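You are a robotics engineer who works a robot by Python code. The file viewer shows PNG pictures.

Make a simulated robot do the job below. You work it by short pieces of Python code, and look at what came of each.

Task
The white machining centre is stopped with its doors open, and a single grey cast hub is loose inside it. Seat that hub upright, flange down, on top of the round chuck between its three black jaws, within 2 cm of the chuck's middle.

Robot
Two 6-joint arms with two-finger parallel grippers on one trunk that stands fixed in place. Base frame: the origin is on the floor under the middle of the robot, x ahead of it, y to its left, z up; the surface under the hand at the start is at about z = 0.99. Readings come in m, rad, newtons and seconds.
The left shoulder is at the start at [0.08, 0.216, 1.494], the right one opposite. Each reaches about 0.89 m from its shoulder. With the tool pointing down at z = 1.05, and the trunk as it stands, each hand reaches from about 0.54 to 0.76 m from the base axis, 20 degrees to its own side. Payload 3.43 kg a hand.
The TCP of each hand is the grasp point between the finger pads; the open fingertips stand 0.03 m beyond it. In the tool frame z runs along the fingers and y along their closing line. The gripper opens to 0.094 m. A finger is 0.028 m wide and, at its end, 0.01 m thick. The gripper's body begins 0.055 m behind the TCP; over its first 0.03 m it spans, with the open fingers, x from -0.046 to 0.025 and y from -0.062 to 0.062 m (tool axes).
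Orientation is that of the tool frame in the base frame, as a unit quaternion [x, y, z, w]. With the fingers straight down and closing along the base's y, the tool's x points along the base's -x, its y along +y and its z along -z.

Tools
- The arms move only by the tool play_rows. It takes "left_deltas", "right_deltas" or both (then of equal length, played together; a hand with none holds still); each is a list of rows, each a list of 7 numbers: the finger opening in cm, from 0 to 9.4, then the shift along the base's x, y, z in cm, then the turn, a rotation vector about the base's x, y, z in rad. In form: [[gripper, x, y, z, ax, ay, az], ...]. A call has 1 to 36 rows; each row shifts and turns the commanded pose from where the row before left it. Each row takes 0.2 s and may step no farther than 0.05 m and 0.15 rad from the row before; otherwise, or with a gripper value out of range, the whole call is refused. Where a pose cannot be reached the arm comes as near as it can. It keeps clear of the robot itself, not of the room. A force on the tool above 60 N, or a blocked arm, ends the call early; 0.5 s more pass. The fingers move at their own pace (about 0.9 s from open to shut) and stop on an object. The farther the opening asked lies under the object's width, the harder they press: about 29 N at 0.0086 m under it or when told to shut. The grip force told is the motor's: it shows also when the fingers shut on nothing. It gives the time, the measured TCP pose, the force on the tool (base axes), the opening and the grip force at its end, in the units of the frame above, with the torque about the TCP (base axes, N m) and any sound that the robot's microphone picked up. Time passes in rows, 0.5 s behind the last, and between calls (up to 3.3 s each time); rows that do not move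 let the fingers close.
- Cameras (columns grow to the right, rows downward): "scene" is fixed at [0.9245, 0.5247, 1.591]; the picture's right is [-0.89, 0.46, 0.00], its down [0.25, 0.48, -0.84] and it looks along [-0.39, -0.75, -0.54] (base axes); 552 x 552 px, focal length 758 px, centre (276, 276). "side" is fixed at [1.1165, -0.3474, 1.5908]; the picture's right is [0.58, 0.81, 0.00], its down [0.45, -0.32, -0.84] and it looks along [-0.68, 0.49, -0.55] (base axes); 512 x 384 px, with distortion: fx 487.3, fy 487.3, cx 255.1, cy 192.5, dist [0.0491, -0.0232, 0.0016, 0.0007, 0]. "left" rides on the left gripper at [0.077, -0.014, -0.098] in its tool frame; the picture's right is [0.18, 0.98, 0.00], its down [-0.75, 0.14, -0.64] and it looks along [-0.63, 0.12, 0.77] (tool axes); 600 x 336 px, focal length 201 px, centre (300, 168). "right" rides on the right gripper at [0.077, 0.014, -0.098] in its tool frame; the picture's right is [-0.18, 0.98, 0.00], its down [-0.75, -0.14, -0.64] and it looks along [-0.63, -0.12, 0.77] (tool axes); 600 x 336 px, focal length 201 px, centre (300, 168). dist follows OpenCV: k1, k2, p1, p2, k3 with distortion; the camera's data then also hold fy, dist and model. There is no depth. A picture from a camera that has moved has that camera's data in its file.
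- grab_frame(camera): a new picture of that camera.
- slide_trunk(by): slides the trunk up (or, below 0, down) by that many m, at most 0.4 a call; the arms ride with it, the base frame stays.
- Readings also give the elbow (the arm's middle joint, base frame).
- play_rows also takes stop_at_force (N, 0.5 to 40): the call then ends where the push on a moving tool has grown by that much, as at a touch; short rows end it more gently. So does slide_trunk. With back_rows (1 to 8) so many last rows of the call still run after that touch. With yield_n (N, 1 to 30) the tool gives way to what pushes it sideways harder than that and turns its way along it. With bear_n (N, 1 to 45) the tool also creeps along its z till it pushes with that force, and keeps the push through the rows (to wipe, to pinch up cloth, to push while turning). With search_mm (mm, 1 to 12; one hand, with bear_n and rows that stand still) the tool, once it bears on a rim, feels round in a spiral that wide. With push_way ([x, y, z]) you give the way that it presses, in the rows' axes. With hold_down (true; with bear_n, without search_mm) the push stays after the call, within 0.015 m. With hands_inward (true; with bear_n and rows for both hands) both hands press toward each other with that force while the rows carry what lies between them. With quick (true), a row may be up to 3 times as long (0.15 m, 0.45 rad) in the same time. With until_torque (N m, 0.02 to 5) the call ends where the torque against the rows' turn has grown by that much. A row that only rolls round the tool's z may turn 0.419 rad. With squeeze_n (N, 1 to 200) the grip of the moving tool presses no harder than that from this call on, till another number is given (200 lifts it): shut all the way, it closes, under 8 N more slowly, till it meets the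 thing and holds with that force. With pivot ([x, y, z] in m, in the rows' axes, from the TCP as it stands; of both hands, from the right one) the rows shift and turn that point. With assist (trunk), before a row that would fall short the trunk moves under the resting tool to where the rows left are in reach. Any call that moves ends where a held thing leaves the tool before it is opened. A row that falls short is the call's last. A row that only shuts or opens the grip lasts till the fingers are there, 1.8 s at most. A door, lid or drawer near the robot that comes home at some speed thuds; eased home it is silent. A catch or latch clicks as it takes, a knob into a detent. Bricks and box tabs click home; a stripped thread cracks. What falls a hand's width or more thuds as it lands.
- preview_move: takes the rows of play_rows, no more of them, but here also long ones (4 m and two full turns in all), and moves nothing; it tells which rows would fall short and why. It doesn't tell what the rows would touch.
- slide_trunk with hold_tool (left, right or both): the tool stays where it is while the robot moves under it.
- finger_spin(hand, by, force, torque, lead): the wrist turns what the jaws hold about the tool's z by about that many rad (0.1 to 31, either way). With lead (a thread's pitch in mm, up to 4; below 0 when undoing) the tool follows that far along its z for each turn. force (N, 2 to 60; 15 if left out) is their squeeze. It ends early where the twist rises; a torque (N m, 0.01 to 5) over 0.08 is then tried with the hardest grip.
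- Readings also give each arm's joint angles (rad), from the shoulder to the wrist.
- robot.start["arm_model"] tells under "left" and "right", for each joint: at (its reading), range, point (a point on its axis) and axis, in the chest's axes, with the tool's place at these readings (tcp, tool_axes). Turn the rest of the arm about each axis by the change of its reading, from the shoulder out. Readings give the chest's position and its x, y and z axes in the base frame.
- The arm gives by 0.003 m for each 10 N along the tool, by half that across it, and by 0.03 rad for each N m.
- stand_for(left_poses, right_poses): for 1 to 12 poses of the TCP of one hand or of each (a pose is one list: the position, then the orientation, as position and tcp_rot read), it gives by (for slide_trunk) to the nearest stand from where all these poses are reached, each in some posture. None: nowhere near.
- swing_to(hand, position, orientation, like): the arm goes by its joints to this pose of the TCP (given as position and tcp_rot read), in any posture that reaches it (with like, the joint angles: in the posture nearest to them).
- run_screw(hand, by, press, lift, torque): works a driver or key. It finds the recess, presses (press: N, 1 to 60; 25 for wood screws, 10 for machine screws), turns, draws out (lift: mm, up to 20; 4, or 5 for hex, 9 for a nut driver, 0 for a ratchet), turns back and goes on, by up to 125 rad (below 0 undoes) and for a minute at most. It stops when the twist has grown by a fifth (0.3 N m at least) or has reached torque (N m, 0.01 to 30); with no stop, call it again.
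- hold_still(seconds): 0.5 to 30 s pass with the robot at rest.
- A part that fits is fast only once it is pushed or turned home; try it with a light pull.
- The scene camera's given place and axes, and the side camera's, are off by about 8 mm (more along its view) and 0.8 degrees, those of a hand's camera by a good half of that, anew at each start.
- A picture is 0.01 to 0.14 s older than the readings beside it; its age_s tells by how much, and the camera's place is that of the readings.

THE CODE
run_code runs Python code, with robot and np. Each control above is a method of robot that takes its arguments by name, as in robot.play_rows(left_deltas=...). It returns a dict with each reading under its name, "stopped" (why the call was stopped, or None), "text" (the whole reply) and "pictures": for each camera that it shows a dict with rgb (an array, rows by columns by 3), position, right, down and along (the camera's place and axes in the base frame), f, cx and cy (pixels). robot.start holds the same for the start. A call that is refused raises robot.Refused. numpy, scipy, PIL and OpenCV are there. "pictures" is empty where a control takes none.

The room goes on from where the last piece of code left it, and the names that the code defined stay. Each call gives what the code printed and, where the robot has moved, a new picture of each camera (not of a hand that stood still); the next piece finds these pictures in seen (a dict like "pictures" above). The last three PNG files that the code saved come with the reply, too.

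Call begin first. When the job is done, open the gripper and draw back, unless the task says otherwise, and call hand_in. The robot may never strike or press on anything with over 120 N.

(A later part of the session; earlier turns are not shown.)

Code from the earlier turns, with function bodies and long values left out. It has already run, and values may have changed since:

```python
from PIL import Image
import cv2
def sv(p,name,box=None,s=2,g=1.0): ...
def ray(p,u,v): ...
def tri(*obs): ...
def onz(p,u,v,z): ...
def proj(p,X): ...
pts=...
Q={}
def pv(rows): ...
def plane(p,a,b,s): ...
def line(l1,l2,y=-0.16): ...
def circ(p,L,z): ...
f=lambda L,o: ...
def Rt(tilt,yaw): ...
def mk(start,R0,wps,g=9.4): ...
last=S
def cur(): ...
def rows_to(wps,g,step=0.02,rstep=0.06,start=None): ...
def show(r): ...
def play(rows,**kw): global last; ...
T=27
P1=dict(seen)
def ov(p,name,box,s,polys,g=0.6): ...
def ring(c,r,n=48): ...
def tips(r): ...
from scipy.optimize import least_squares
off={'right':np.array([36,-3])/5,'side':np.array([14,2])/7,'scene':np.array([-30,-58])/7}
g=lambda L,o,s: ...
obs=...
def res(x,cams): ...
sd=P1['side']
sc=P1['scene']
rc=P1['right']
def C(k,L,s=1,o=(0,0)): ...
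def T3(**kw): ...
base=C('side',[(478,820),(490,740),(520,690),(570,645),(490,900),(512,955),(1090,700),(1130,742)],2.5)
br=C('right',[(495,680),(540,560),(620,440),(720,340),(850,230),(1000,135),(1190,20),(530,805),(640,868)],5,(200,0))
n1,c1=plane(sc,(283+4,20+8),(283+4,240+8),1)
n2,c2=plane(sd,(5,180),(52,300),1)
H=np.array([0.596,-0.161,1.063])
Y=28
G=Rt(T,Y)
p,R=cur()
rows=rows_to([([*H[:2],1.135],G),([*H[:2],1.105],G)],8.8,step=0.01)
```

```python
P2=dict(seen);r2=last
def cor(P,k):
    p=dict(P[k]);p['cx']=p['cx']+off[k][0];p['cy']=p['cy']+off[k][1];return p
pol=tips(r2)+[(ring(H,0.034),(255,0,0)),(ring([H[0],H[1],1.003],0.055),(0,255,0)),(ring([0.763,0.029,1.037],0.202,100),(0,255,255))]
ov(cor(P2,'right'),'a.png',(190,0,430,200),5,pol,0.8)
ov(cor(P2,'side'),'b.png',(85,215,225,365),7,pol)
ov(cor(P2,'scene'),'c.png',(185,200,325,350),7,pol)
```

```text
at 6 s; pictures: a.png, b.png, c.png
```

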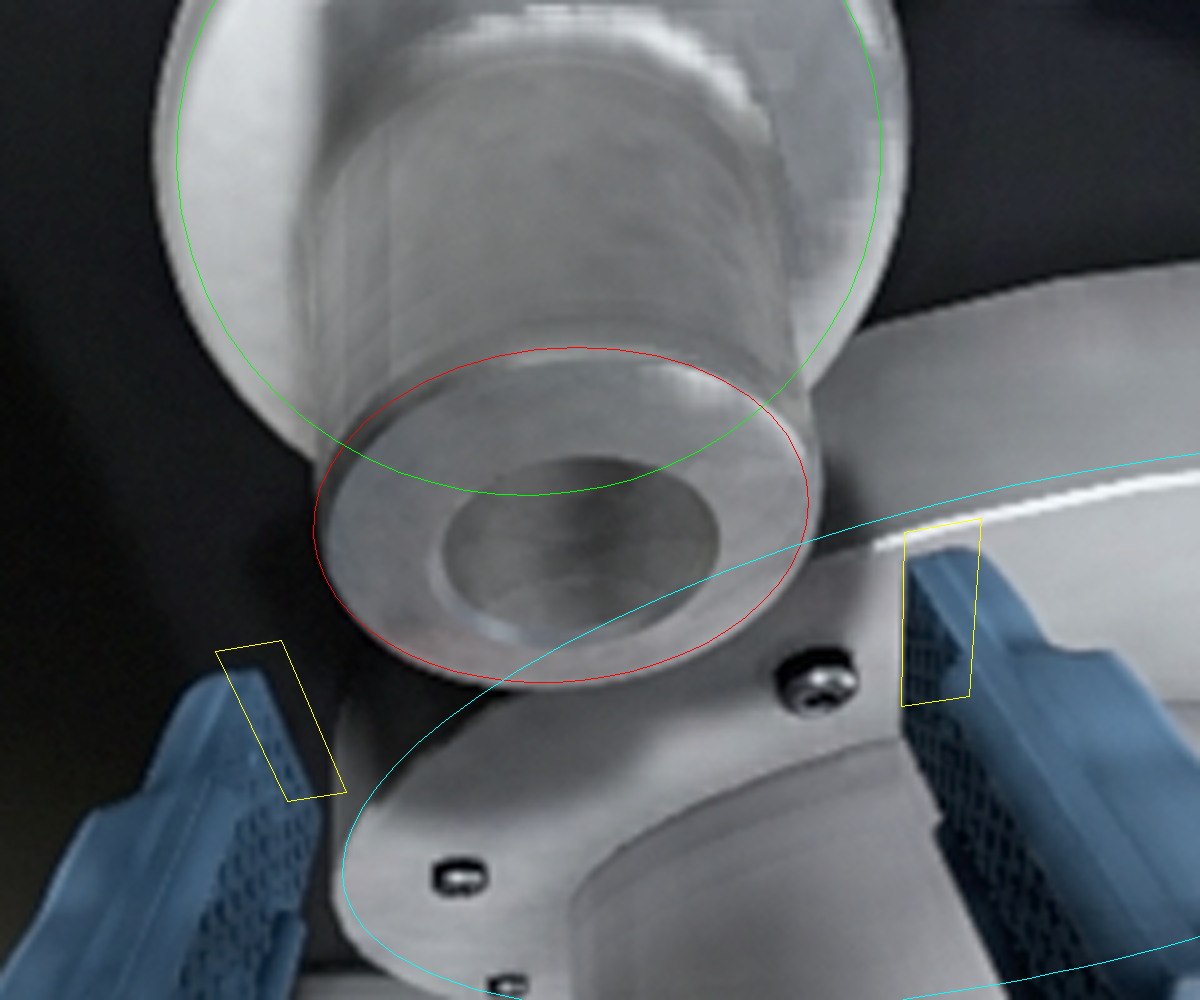

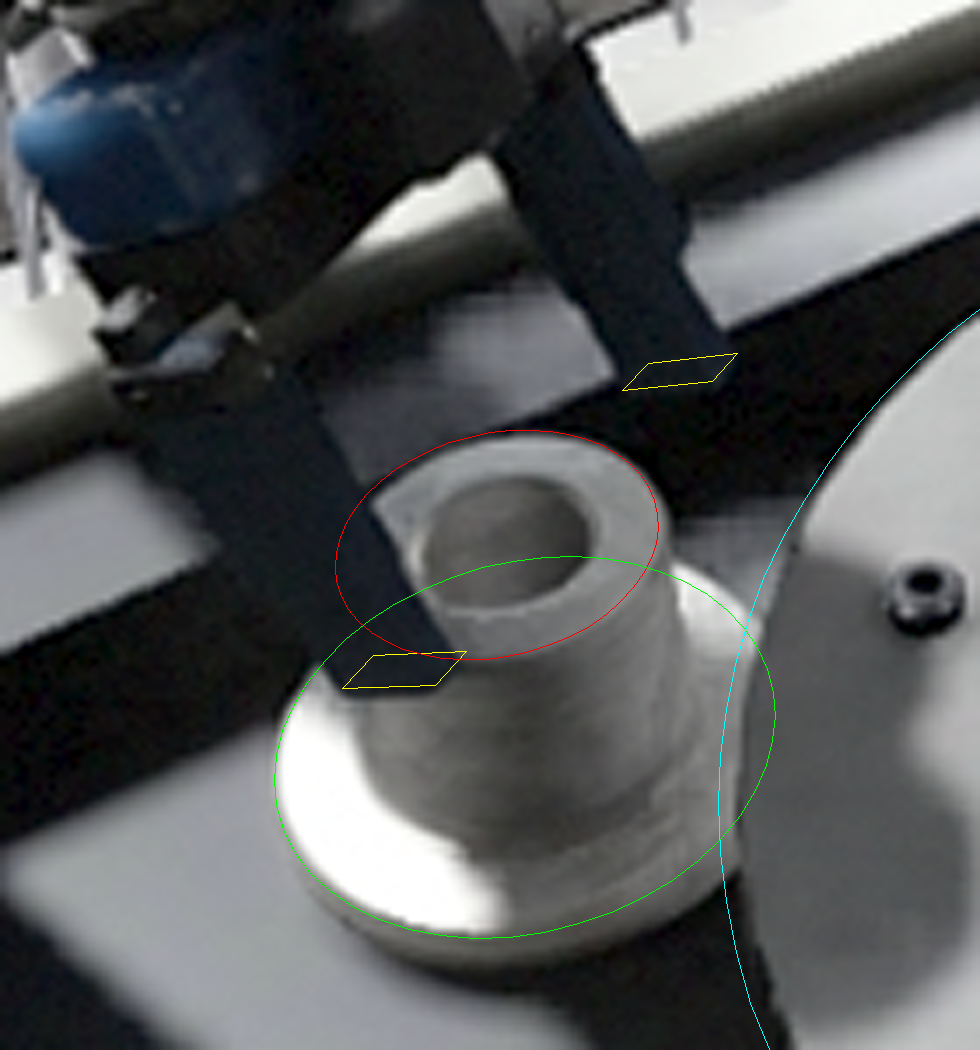

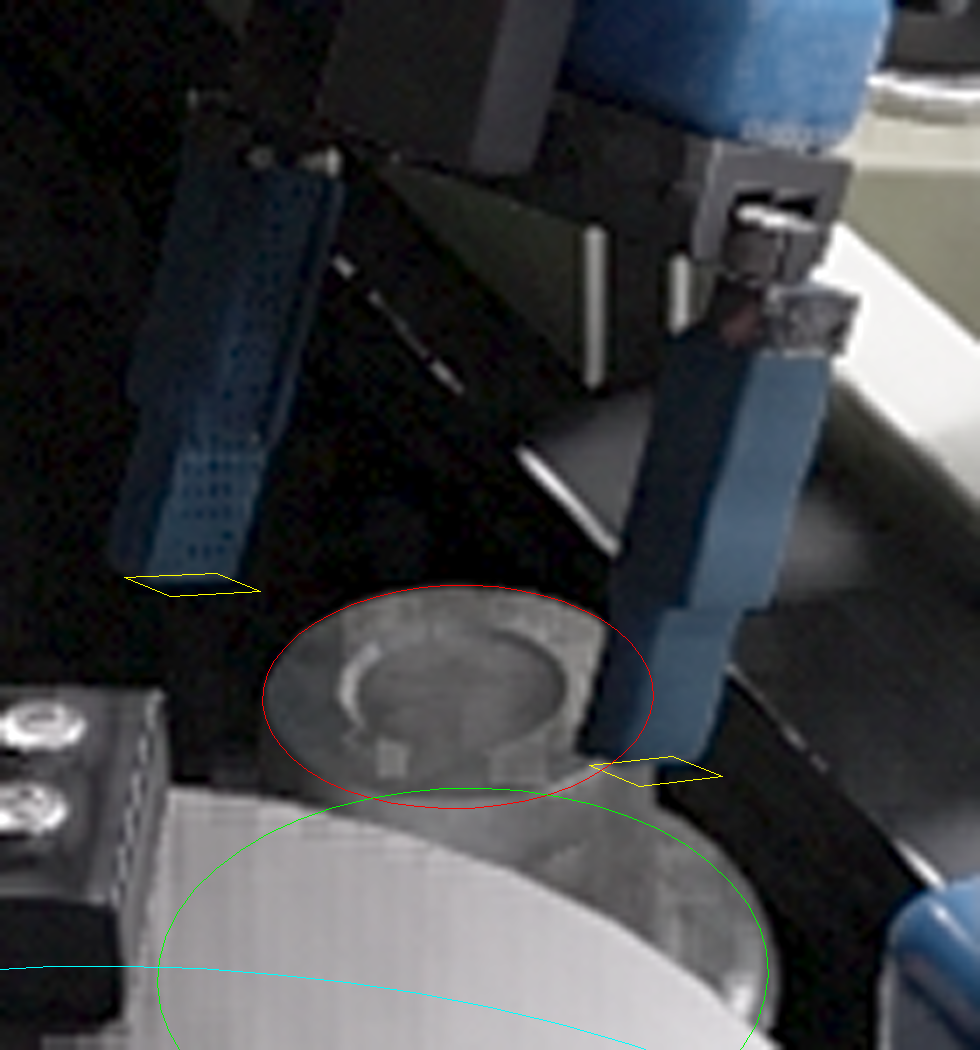

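```python
rows=rows_to([([0.5965,-0.160,1.047],None)],8.8,step=0.005)
r=play(rows+[[8.8,0,0,0,0,0,0]]*2,stop_at_force=6)
P3=dict(seen)
```

```text
stopped None
  t 8.4
  right_position [0.5958, -0.1603, 1.0467]
  right_tcp_rot [-0.235, 0.943, 0.055, 0.228]
  right_ft_force [-0.2, 0.3, 0.5]
  right_wrist_torque [-0.01, 0.04, -0.01]
  right_grip_width 0.088
  right_grasp_force 0.1
  right_joint angles [-0.026, 0.244, 0.0, 1.693, 0.202, -1.506, -0.431]
  right_elbow [0.2033, -0.213, 1.1538]
  chest position [-0.0003, 0.0005, 1.494]
["right joints allow a turn about the tool's z of: [3.316, -2.443]", 'trunk travel left (down, up): [-0.825, 0.015]']
at 8 s; pictures: scene, right, side
```

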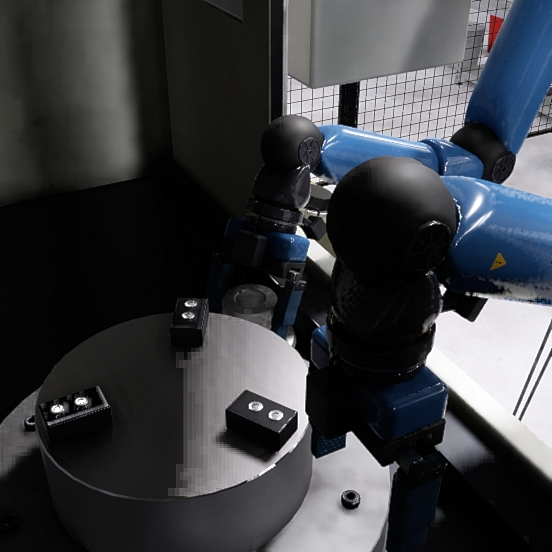

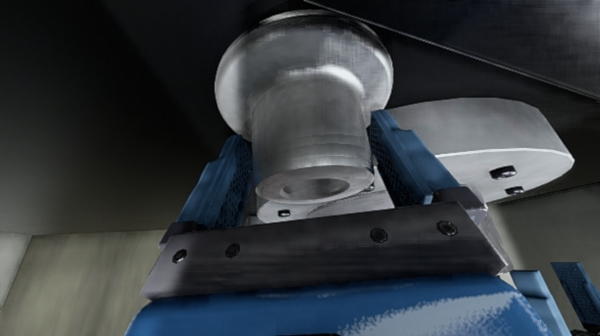

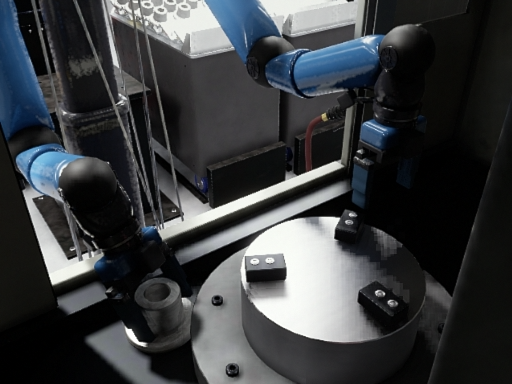

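```python
r3=last
pol=tips(r3)+[(ring(H,0.034),(255,0,0)),(ring([H[0],H[1],1.006],0.056),(0,255,0))]
ov(cor(P3,'right'),'a.png',(190,0,430,220),5,pol,0.6)
ov(cor(P3,'side'),'b.png',(85,225,225,365),7,pol,0.5)
```

```text
at 8 s; pictures: a.png, b.png
```

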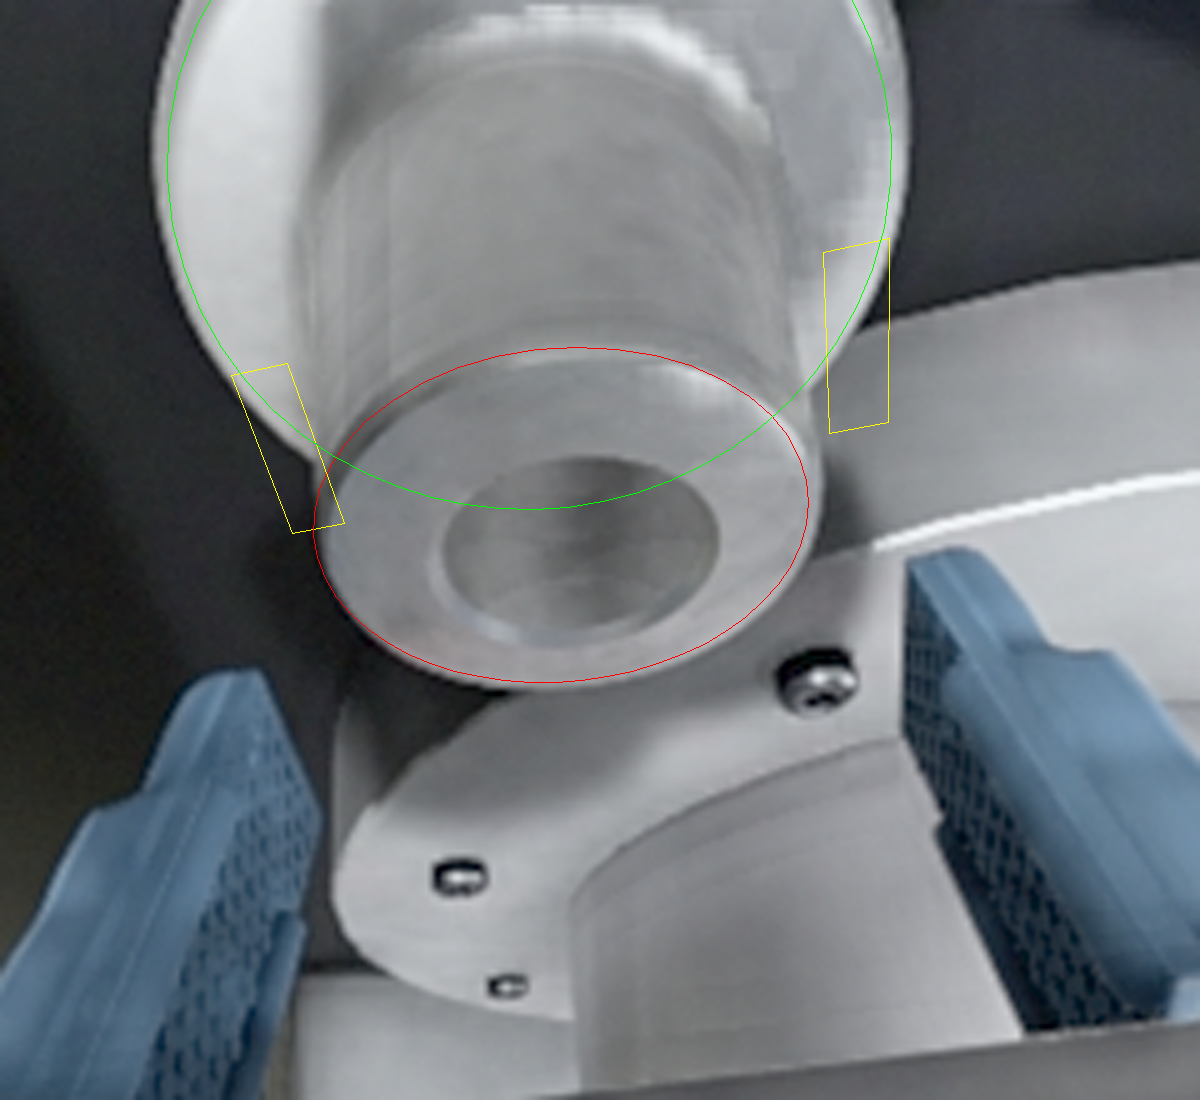

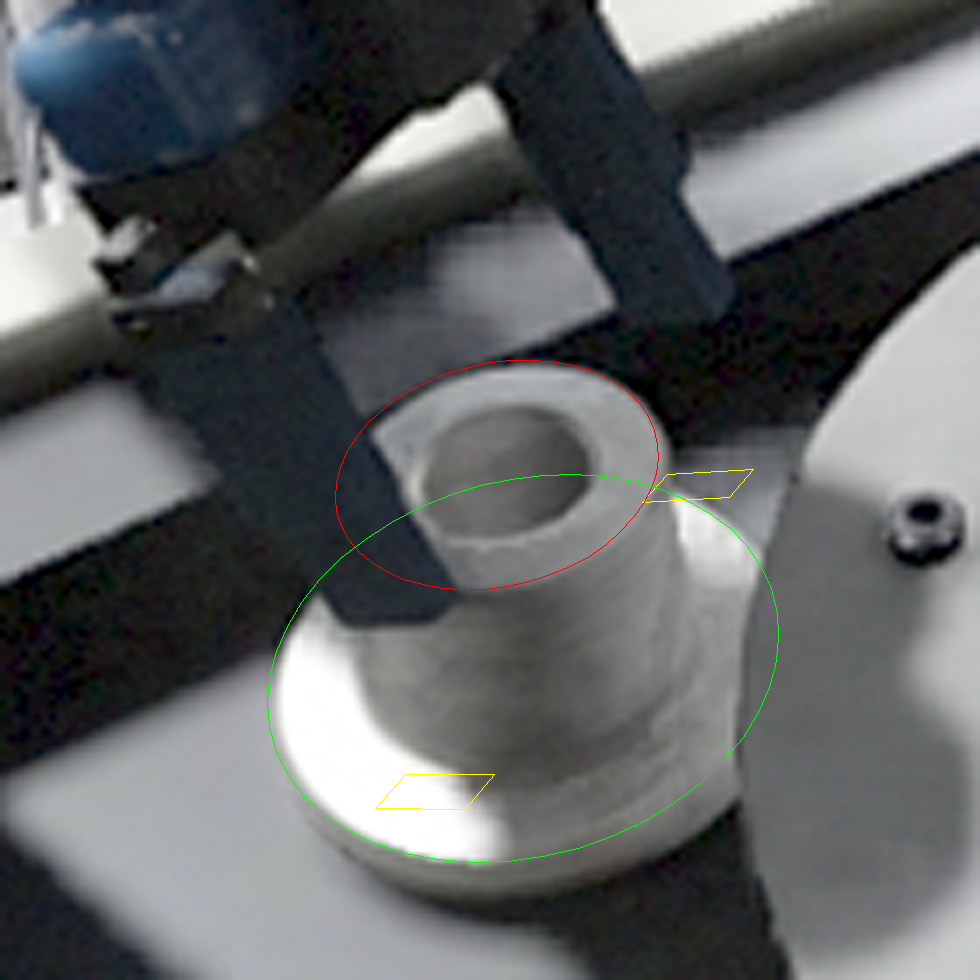

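```python
P3=dict(seen);print(P3['right']['position'])
ov(cor(P3,'right'),'a.png',(190,0,430,220),5,pol,0.6)
ov(cor(P3,'side'),'b.png',(85,225,225,365),7,pol,0.5)
```

```text
[ 0.4906 -0.2016  1.0987]
at 8 s; pictures: a.png, b.png
```

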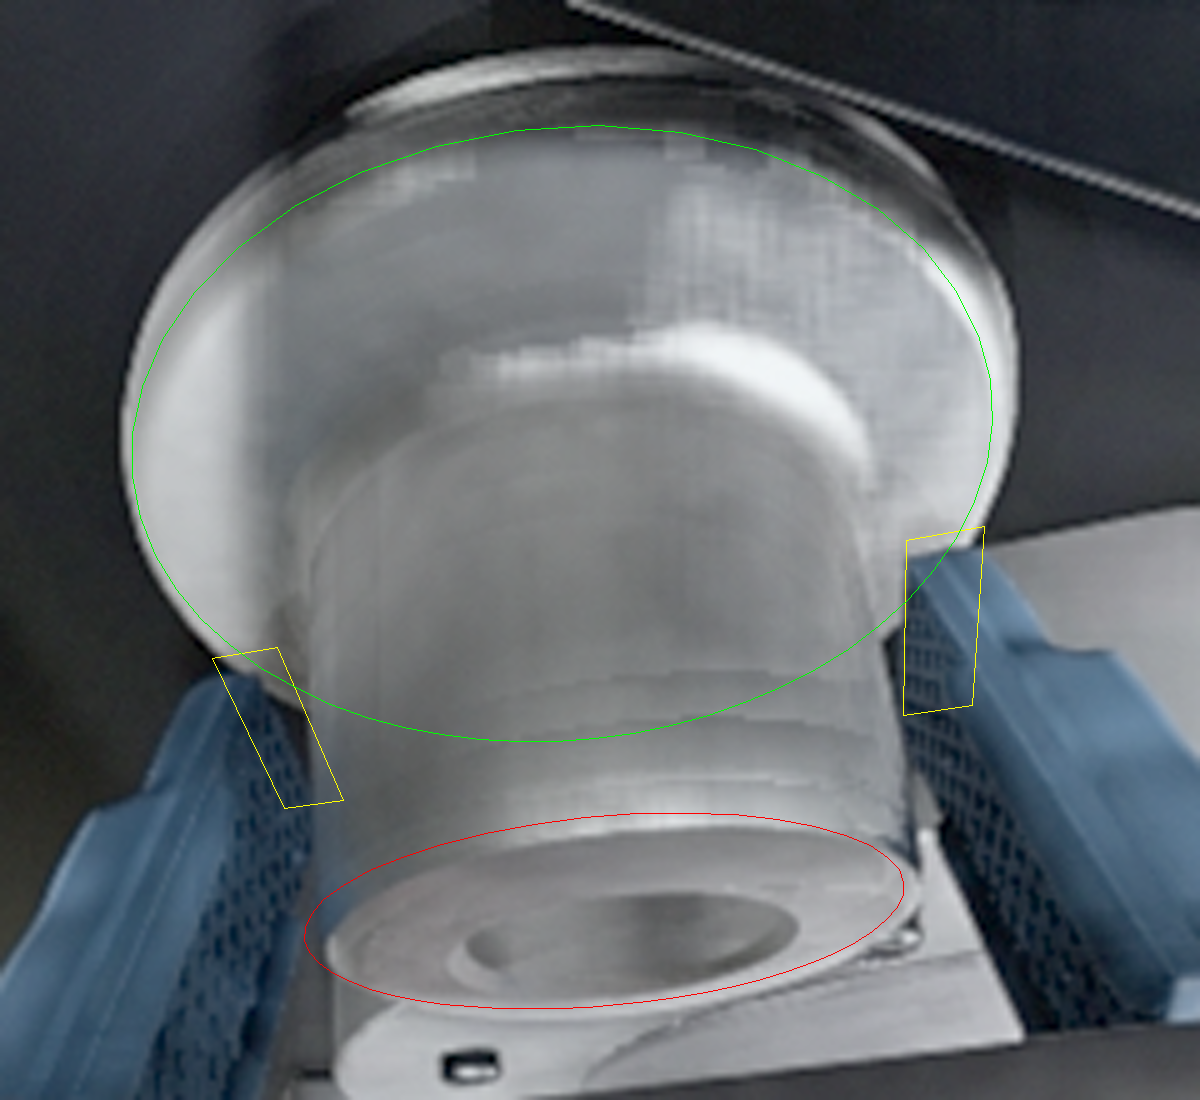

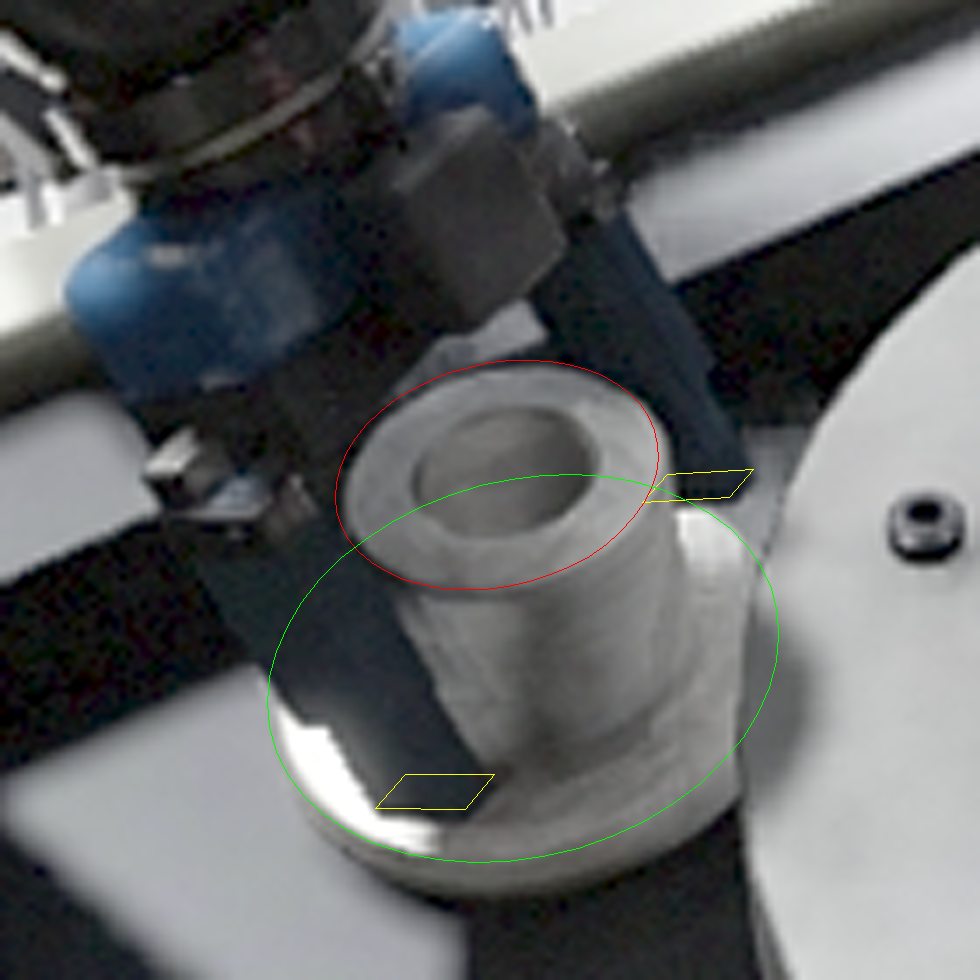

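```python
r=play([[8.8,0,0.05,-0.2,0,0,0],[8.8,0,0,0,0,0,0]],stop_at_force=6)
r=play([[7.6,0,0,0,0,0,0],[0,0,0,0,0,0,0]]+[[0,0,0,0,0,0,0]]*4)
```

```text
stopped None
  t 9.3
  right_position [0.5957, -0.1607, 1.0445]
  right_tcp_rot [-0.235, 0.943, 0.055, 0.229]
  right_ft_force [-0.6, -0.6, 0.0]
  right_wrist_torque [0.02, 0.05, 0.0]
  right_grip_width 0.088
  right_grasp_force 0.2
  right_joint angles [-0.028, 0.243, 0.0, 1.689, 0.201, -1.501, -0.431]
  right_elbow [0.2033, -0.213, 1.1538]
  chest position [-0.0003, 0.0005, 1.494]
["right joints allow a turn about the tool's z of: [3.316, -2.443]", 'trunk travel left (down, up): [-0.825, 0.015]']
stopped None
  t 11.3
  right_position [0.5968, -0.1601, 1.0452]
  right_tcp_rot [-0.236, 0.943, 0.056, 0.228]
  right_ft_force [-0.1, 2.6, -0.7]
  right_wrist_torque [0.01, -0.06, -0.02]
  right_grip_width 0.0721
  right_grasp_force 28.5
  right_joint angles [-0.028, 0.243, 0.0, 1.689, 0.202, -1.501, -0.433]
  right_elbow [0.2033, -0.213, 1.1538]
  chest position [0.0002, 0.001, 1.4934]
["right joints allow a turn about the tool's z of: [3.316, -2.443]", 'trunk travel left (down, up): [-0.825, 0.015]']
at 11 s; pictures: scene, right, side
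```

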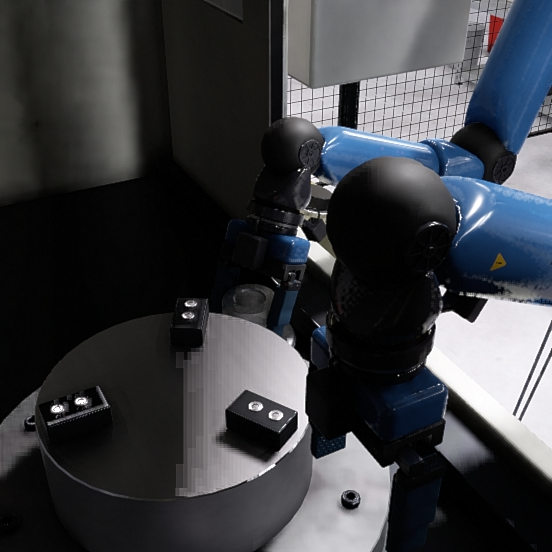

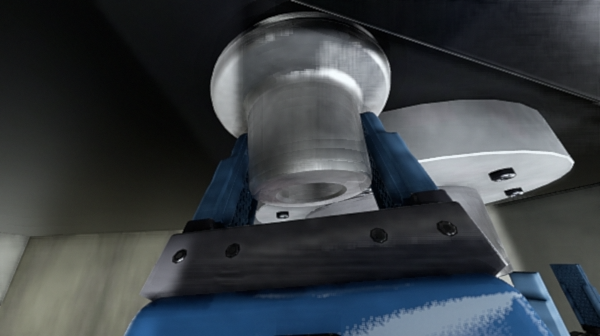

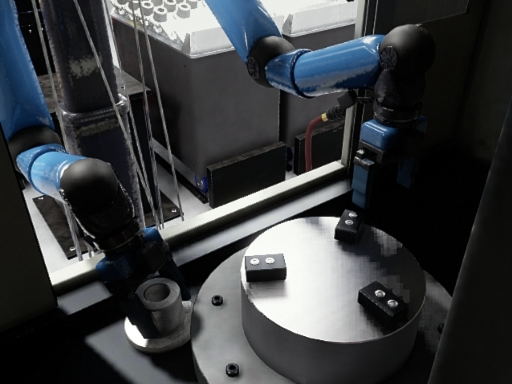

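```python
P4=dict(seen);r4=last
rows=[[0,0,0,0.2,0,0,0]]*4+[[0,-0.1,-0.15,0.25,0,0,0]]*6+[[0,0,0,0,0,0,0]]*4
r=play(rows)
```

```text
stopped None
  t 15.0
  right_position [0.5907, -0.1699, 1.0698]
  right_tcp_rot [-0.236, 0.943, 0.056, 0.226]
  right_ft_force [0.6, 0.4, -22.7]
  right_wrist_torque [-0.01, 0.02, 0.01]
  right_grip_width 0.0718
  right_grasp_force 27.9
  right_joint angles [-0.007, 0.243, 0.0, 1.773, 0.209, -1.588, -0.435]
  right_elbow [0.2035, -0.217, 1.1496]
  chest position [0.0037, -0.0005, 1.4933]
["right joints allow a turn about the tool's z of: [3.316, -2.443]", 'trunk travel left (down, up): [-0.825, 0.015]']
at 15 s; pictures: scene, right, side
```

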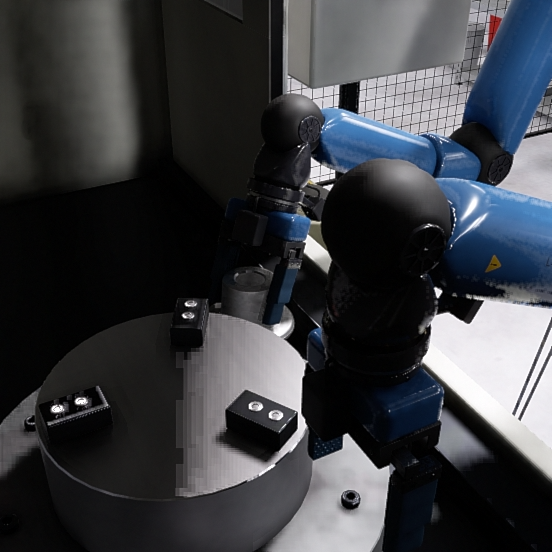

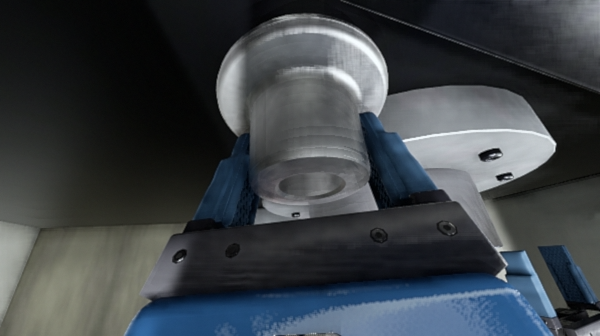

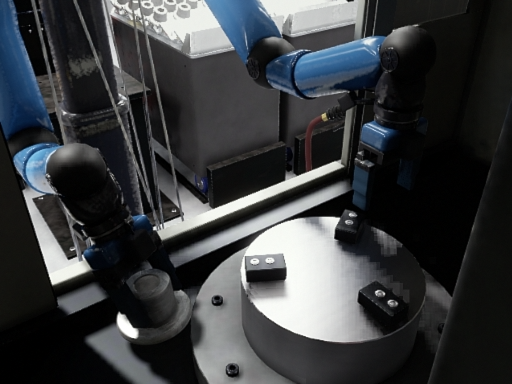

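```python
P5=dict(seen);r5=last
last=robot.hold_still(seconds=4);show(last)
P6={k:robot.grab_frame(camera=k)['pictures'][k] for k in('right','side','scene')}
def crop(p,box,s,g=0.7):
    im=p['rgb'][box[1]:box[3],box[0]:box[2]]
    return cv2.resize((255*(im/255.)**g).astype(np.uint8),None,fx=s,fy=s,interpolation=cv2.INTER_CUBIC)
Image.fromarray(np.hstack([crop(P[ 'right'],(200,0,410,220),3) for P in(P4,P5,P6)])).save('a.png')
Image.fromarray(np.hstack([crop(P[ 'side'],(100,240,210,365),5,0.5) for P in(P4,P5,P6)])).save('b.png')
Image.fromarray(np.hstack([crop(P[ 'scene'],(200,240,310,365),5,0.5) for P in(P4,P5,P6)])).save('c.png')
```

```text
stopped None
  t 19.0
  right_position [0.5897, -0.1693, 1.0692]
  right_tcp_rot [-0.236, 0.943, 0.056, 0.226]
  right_ft_force [-0.1, 0.7, -22.9]
  right_wrist_torque [-0.06, 0.02, -0.01]
  right_grip_width 0.0718
  right_grasp_force 27.9
  right_joint angles [-0.007, 0.243, 0.0, 1.775, 0.211, -1.592, -0.435]
  right_elbow [0.2035, -0.217, 1.1496]
  chest position [0.004, -0.0005, 1.4933]
['trunk travel left (down, up): [-0.825, 0.015]']
at 19 s; pictures: scene, side, a.png, b.png, c.png
```

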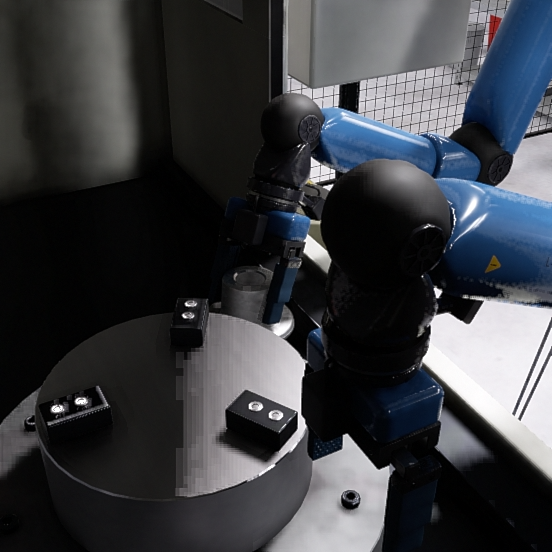

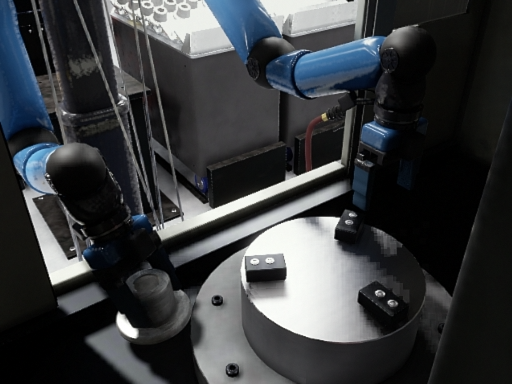

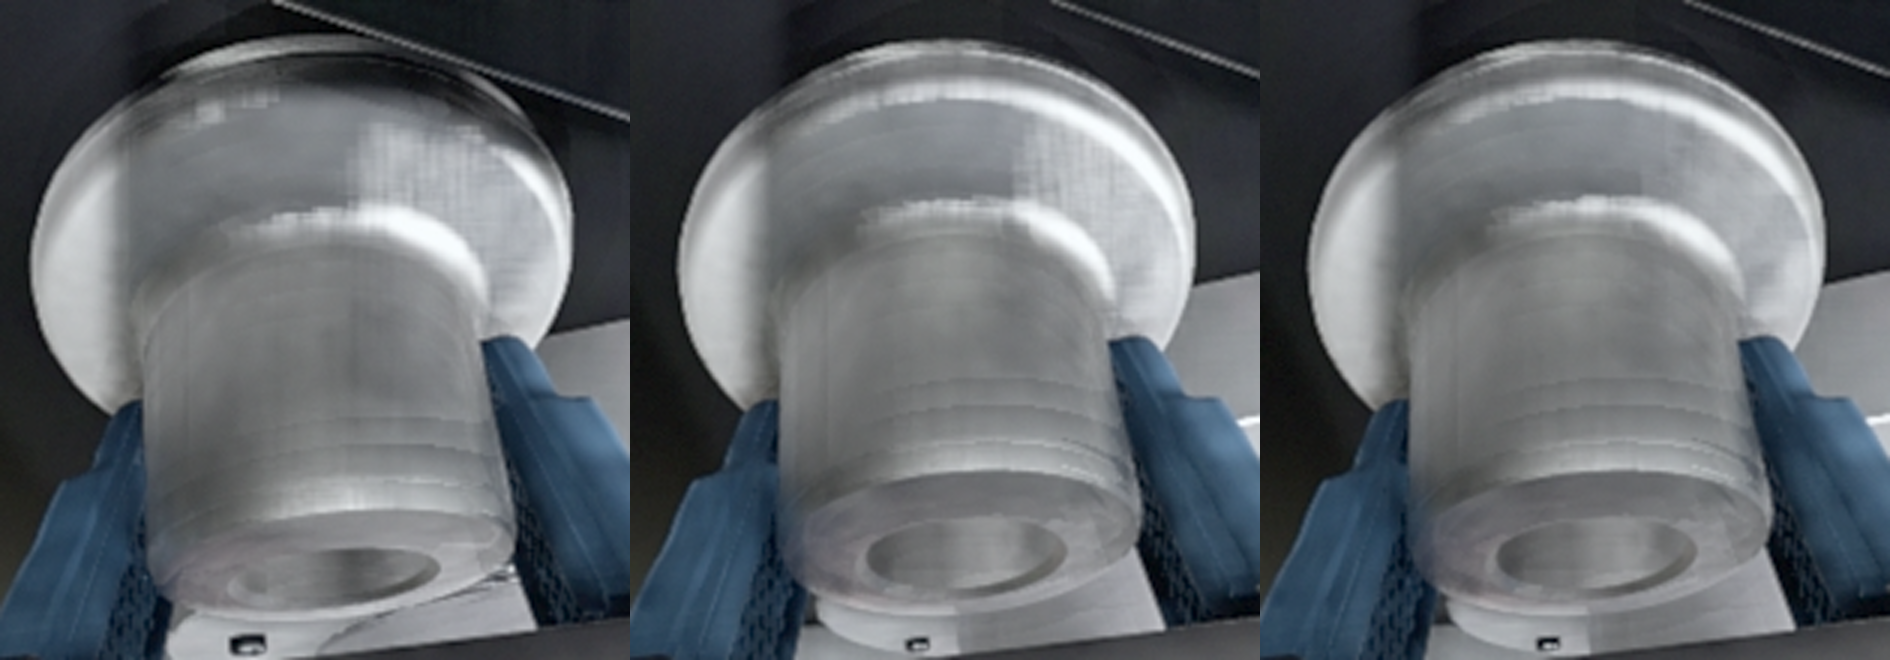

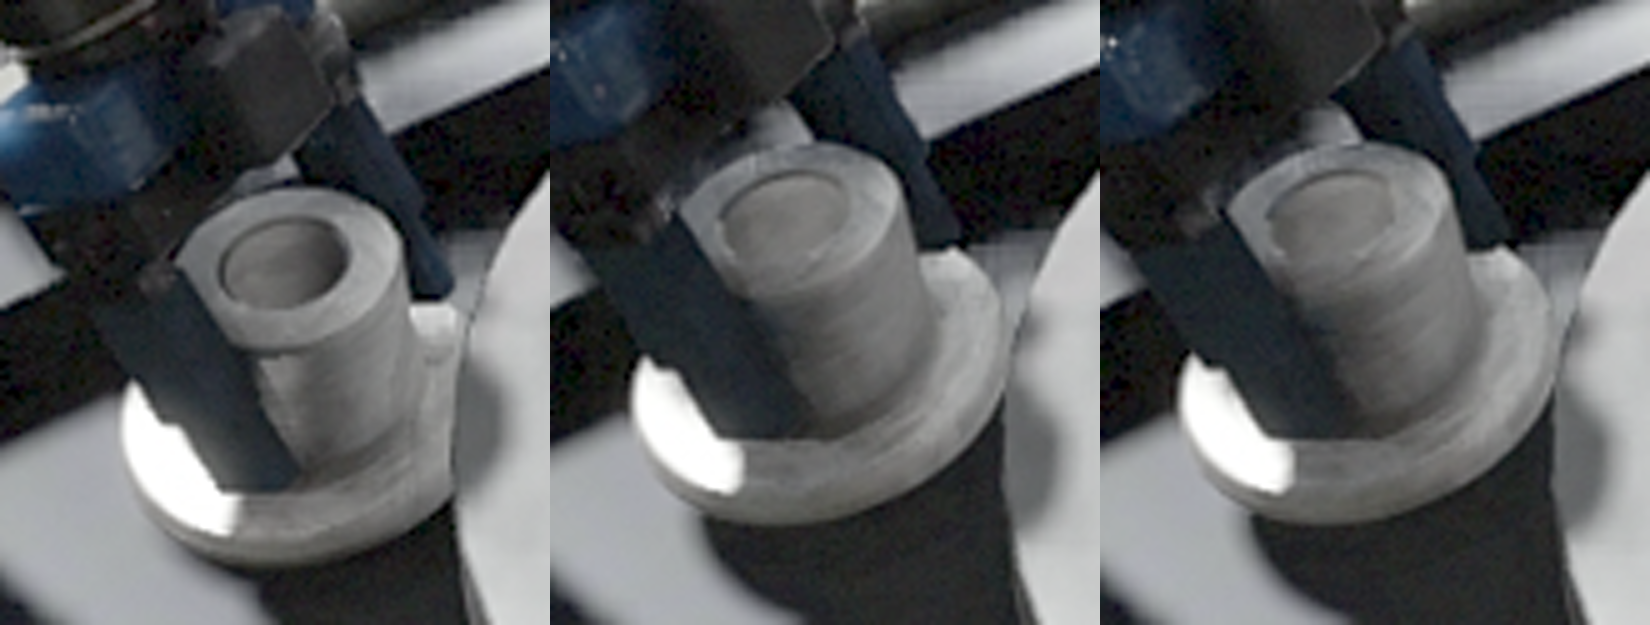

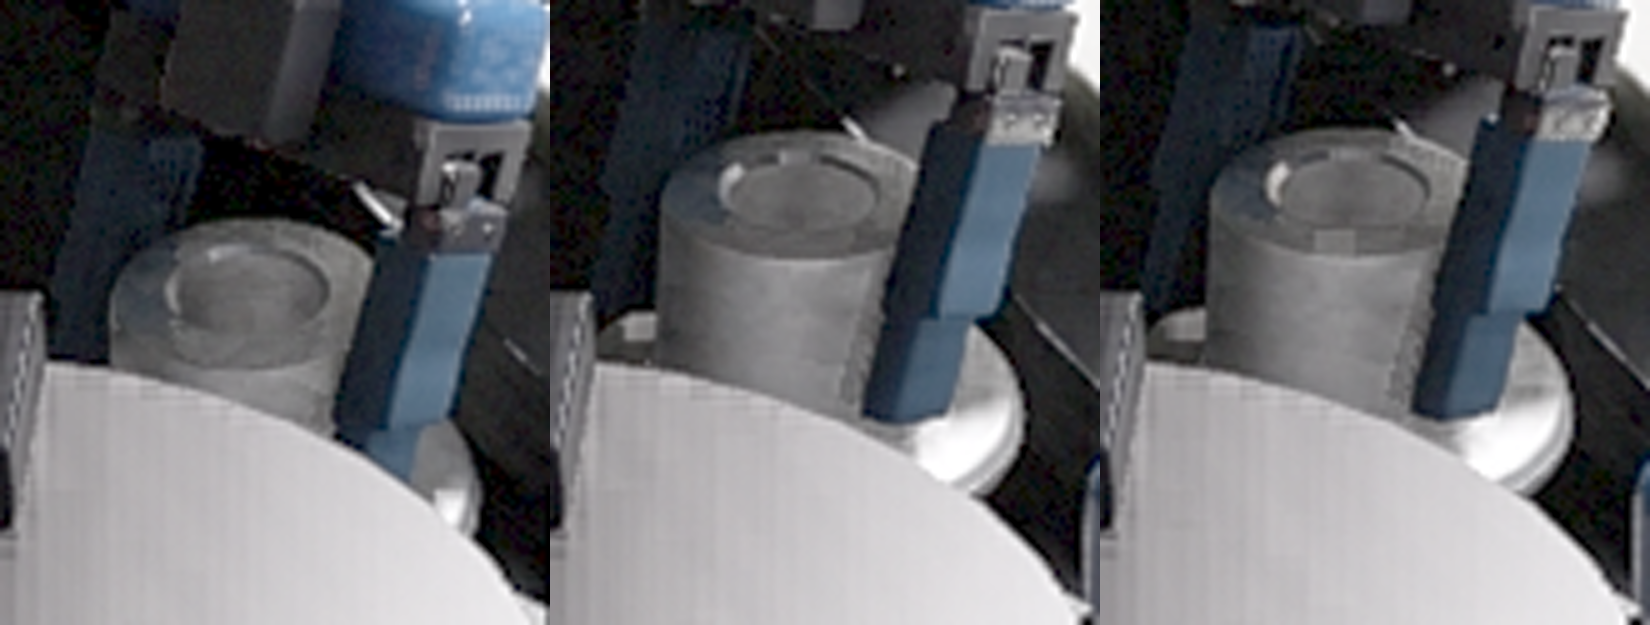

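```python
def circ3(c,n,r,N=360):
    n=n/np.linalg.norm(n);a=np.cross(n,[0,1,0]);a/=np.linalg.norm(a);b=np.cross(n,a)
    t=np.linspace(0,2*np.pi,N,endpoint=False);return c+r*(np.outer(np.cos(t),a)+np.outer(np.sin(t),b))
def dist(p,c,n,r,L):
    uv=proj(p,circ3(c,n,r,1500));return [np.min(np.linalg.norm(uv-x,axis=1)) for x in L]
def pl(p,c,n,r,L):
    o=[]
    for u,v in L:
        a,d=ray(p,u,v);W=a+d*((c-a)@n)/(d@n);o.append((np.linalg.norm(W-c)-r)*abs(d@n)**0.5)
    return o
def G2(L,dx,s,o): return (np.array(L,float)-[dx,0])/s+o
O6={'right':(G2([(1412,570),(1440,520),(1510,485),(1620,470),(1720,480),(1768,515),(1750,560),(1680,595),(1570,612),(1460,603)],1260,3,(200,0)),G2([(1308,265),(1325,190),(1815,305),(1825,240),(1330,340),(1380,395)],1260,3,(200,0))),
'side':(G2([(1235,200),(1290,158),(1360,141),(1420,155),(1448,195),(1425,250),(1370,285),(1310,294)],1100,5,(100,240)),G2([(1178,405),(1190,372),(1510,252),(1548,295),(1550,340)],1100,5,(100,240))),
'scene':(G2([(1212,200),(1245,155),(1310,133),(1380,129),(1450,150),(1260,240),(1340,256),(1420,250)],1100,5,(200,240)),G2([(1150,335),(1195,312),(1530,330),(1570,390)],1100,5,(200,240)))}
O4={'right':(G2([(160,590),(200,555),(290,522),(400,510),(480,520),(513,545),(480,580),(380,610),(280,620),(190,612)],0,3,(200,0)),G2([(30,265),(50,190),(572,220),(562,300),(55,345),(100,405)],0,3,(200,0))),
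'side':(G2([(178,260),(220,212),(300,188),(370,198),(401,240),(380,300),(320,340),(260,349)],0,5,(100,240)),G2([(120,435),(135,385),(450,310)],0,5,(100,240))),
'scene':(G2([(110,305),(145,250),(210,223),(280,219),(360,245),(160,355),(240,370),(320,360)],0,5,(200,240)),G2([(450,432),(478,480)],0,5,(200,240)))}
def fit(P,O,x0):
    def f(x):
        c=x[:3];n=np.array([x[3],x[4],1]);n/=np.linalg.norm(n);o=[]
        for k,(a,b) in O.items():
            p=cor(P,k);o+=pl(p,c,n,0.0335,a);o+=pl(p,c-0.06*n,n,0.0575,b)
        return o
    s=least_squares(f,x0);return s.x,np.std(s.fun)
for P,O,r in((P4,O4,r4),(P6,O6,last)):
    x,e=fit(P,O,[*(np.array(r['right_position'])+[0,0,.018]),0,0]);print(x.round(4),e,(x[:3]-r['right_position']).round(4),np.degrees(np.arctan(x[3:])).round(1))
x6=x;r6=last
n=np.array([x[3],x[4],1]);n/=np.linalg.norm(n)
pol=[(circ3(x[:3],n,0.0335),(255,0,0)),(circ3(x[:3]-0.06*n,n,0.0575),(0,255,0)),(circ3(x[:3]-0.074*n,n,0.056),(0,255,255))]
ov(cor(P6,'right'),'a.png',(190,0,430,220),4,pol,0.6)
ov(cor(P6,'side'),'b.png',(85,225,225,365),6,pol,0.5)
ov(cor(P6,'scene'),'c.png',(185,220,325,360),6,pol,0.5)
```

```text
[ 5.9820e-01 -1.5970e-01  1.0645e+00 -2.6000e-03 -7.0000e-04] 0.001345487107440878 [0.0014 0.0004 0.0193] [-0.2 -0. ]
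[ 0.5917 -0.1713  1.0857 -0.0561 -0.0513] 0.0012521430166526736 [ 0.002  -0.002   0.0165] [-3.2 -2.9]
at 19 s; pictures: a.png, b.png, c.png
```

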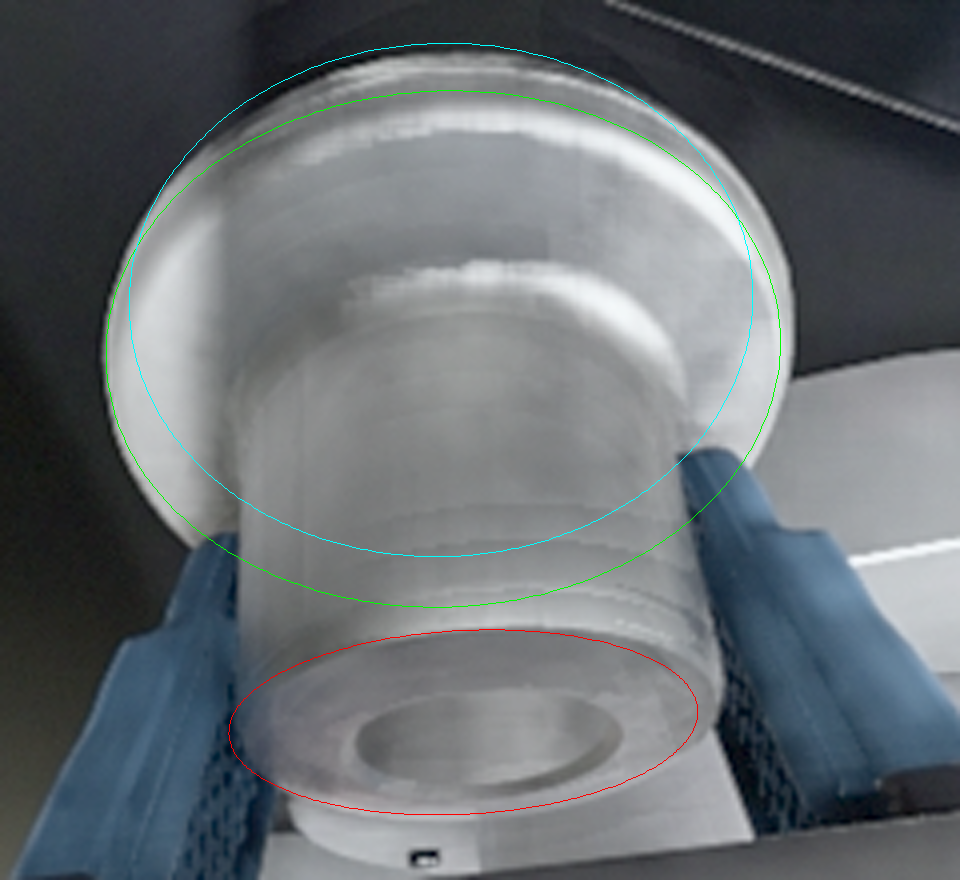

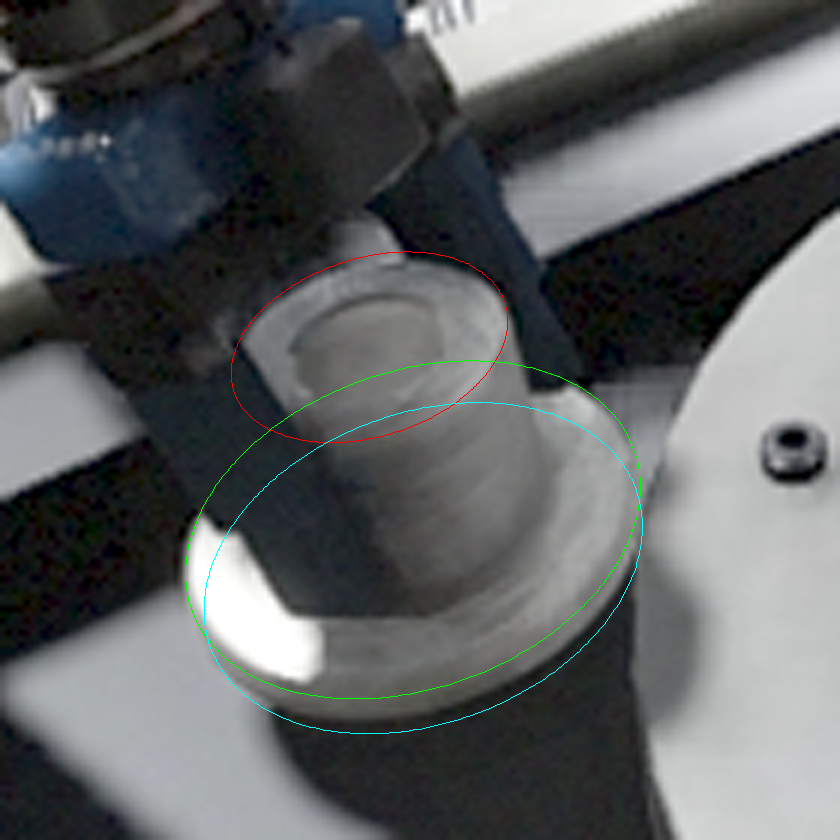

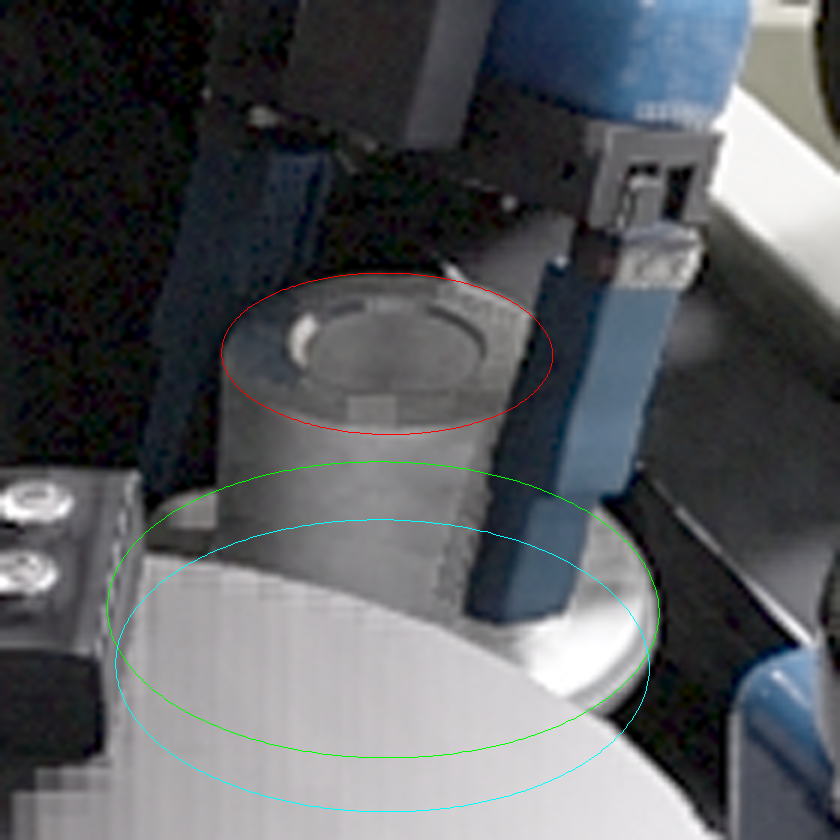

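```python
Z=[0,0,0,0,0,0,0]
rows=[[0,-0.1,-0.2,0.1,0,0,0]]*3+[[0,0,0,0.3,0,0,0],[0,0,0,0.5,0,0,0]]+[[0,0,0,0.7,0,0,0]]*6+[[0,0,0,0.4,0,0,0],Z,Z]
r=play(rows,stop_at_force=8)
if not r['stopped']:
    rows=rows_to([([0.605,-0.172,1.17],Rt(T,24)),([0.63,-0.172,1.21],Rt(T,20)),([0.665,-0.172,1.25],Rt(T,20))],0,step=0.008)
    print(len(rows));pv(rows)
    r=play(rows+[Z,Z])
```

```text
stopped None
  t 22.4
  right_position [0.5864, -0.176, 1.1258]
  right_tcp_rot [-0.236, 0.943, 0.056, 0.226]
  right_ft_force [0.9, -0.2, -23.1]
  right_wrist_torque [0.0, 0.01, 0.02]
  right_grip_width 0.0718
  right_grasp_force 28.0
  right_joint angles [0.007, 0.295, 0.0, 1.89, 0.22, -1.759, -0.408]
  right_elbow [0.2211, -0.2187, 1.1571]
  chest position [0.0039, -0.0004, 1.4933]
["right joints allow a turn about the tool's z of: [3.316, -2.443]", 'trunk travel left (down, up): [-0.825, 0.015]']
20
every row is in reach

stopped None
  t 27.5
  right_position [0.6672, -0.1722, 1.2493]
  right_tcp_rot [-0.17, 0.957, 0.042, 0.231]
  right_ft_force [-0.2, 0.6, -22.4]
  right_wrist_torque [0.03, 0.0, 0.03]
  right_grip_width 0.0718
  right_grasp_force 28.1
  right_joint angles [-0.023, 0.656, 0.0, 1.728, 0.159, -1.929, -0.239]
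  right_elbow [0.329, -0.2102, 1.2279]
  chest position [0.0041, -0.0008, 1.4953]
["right joints allow a turn about the tool's z of: [3.142, -2.618]", 'trunk travel left (down, up): [-0.825, 0.015]']
at 28 s; pictures: scene, right, side
```

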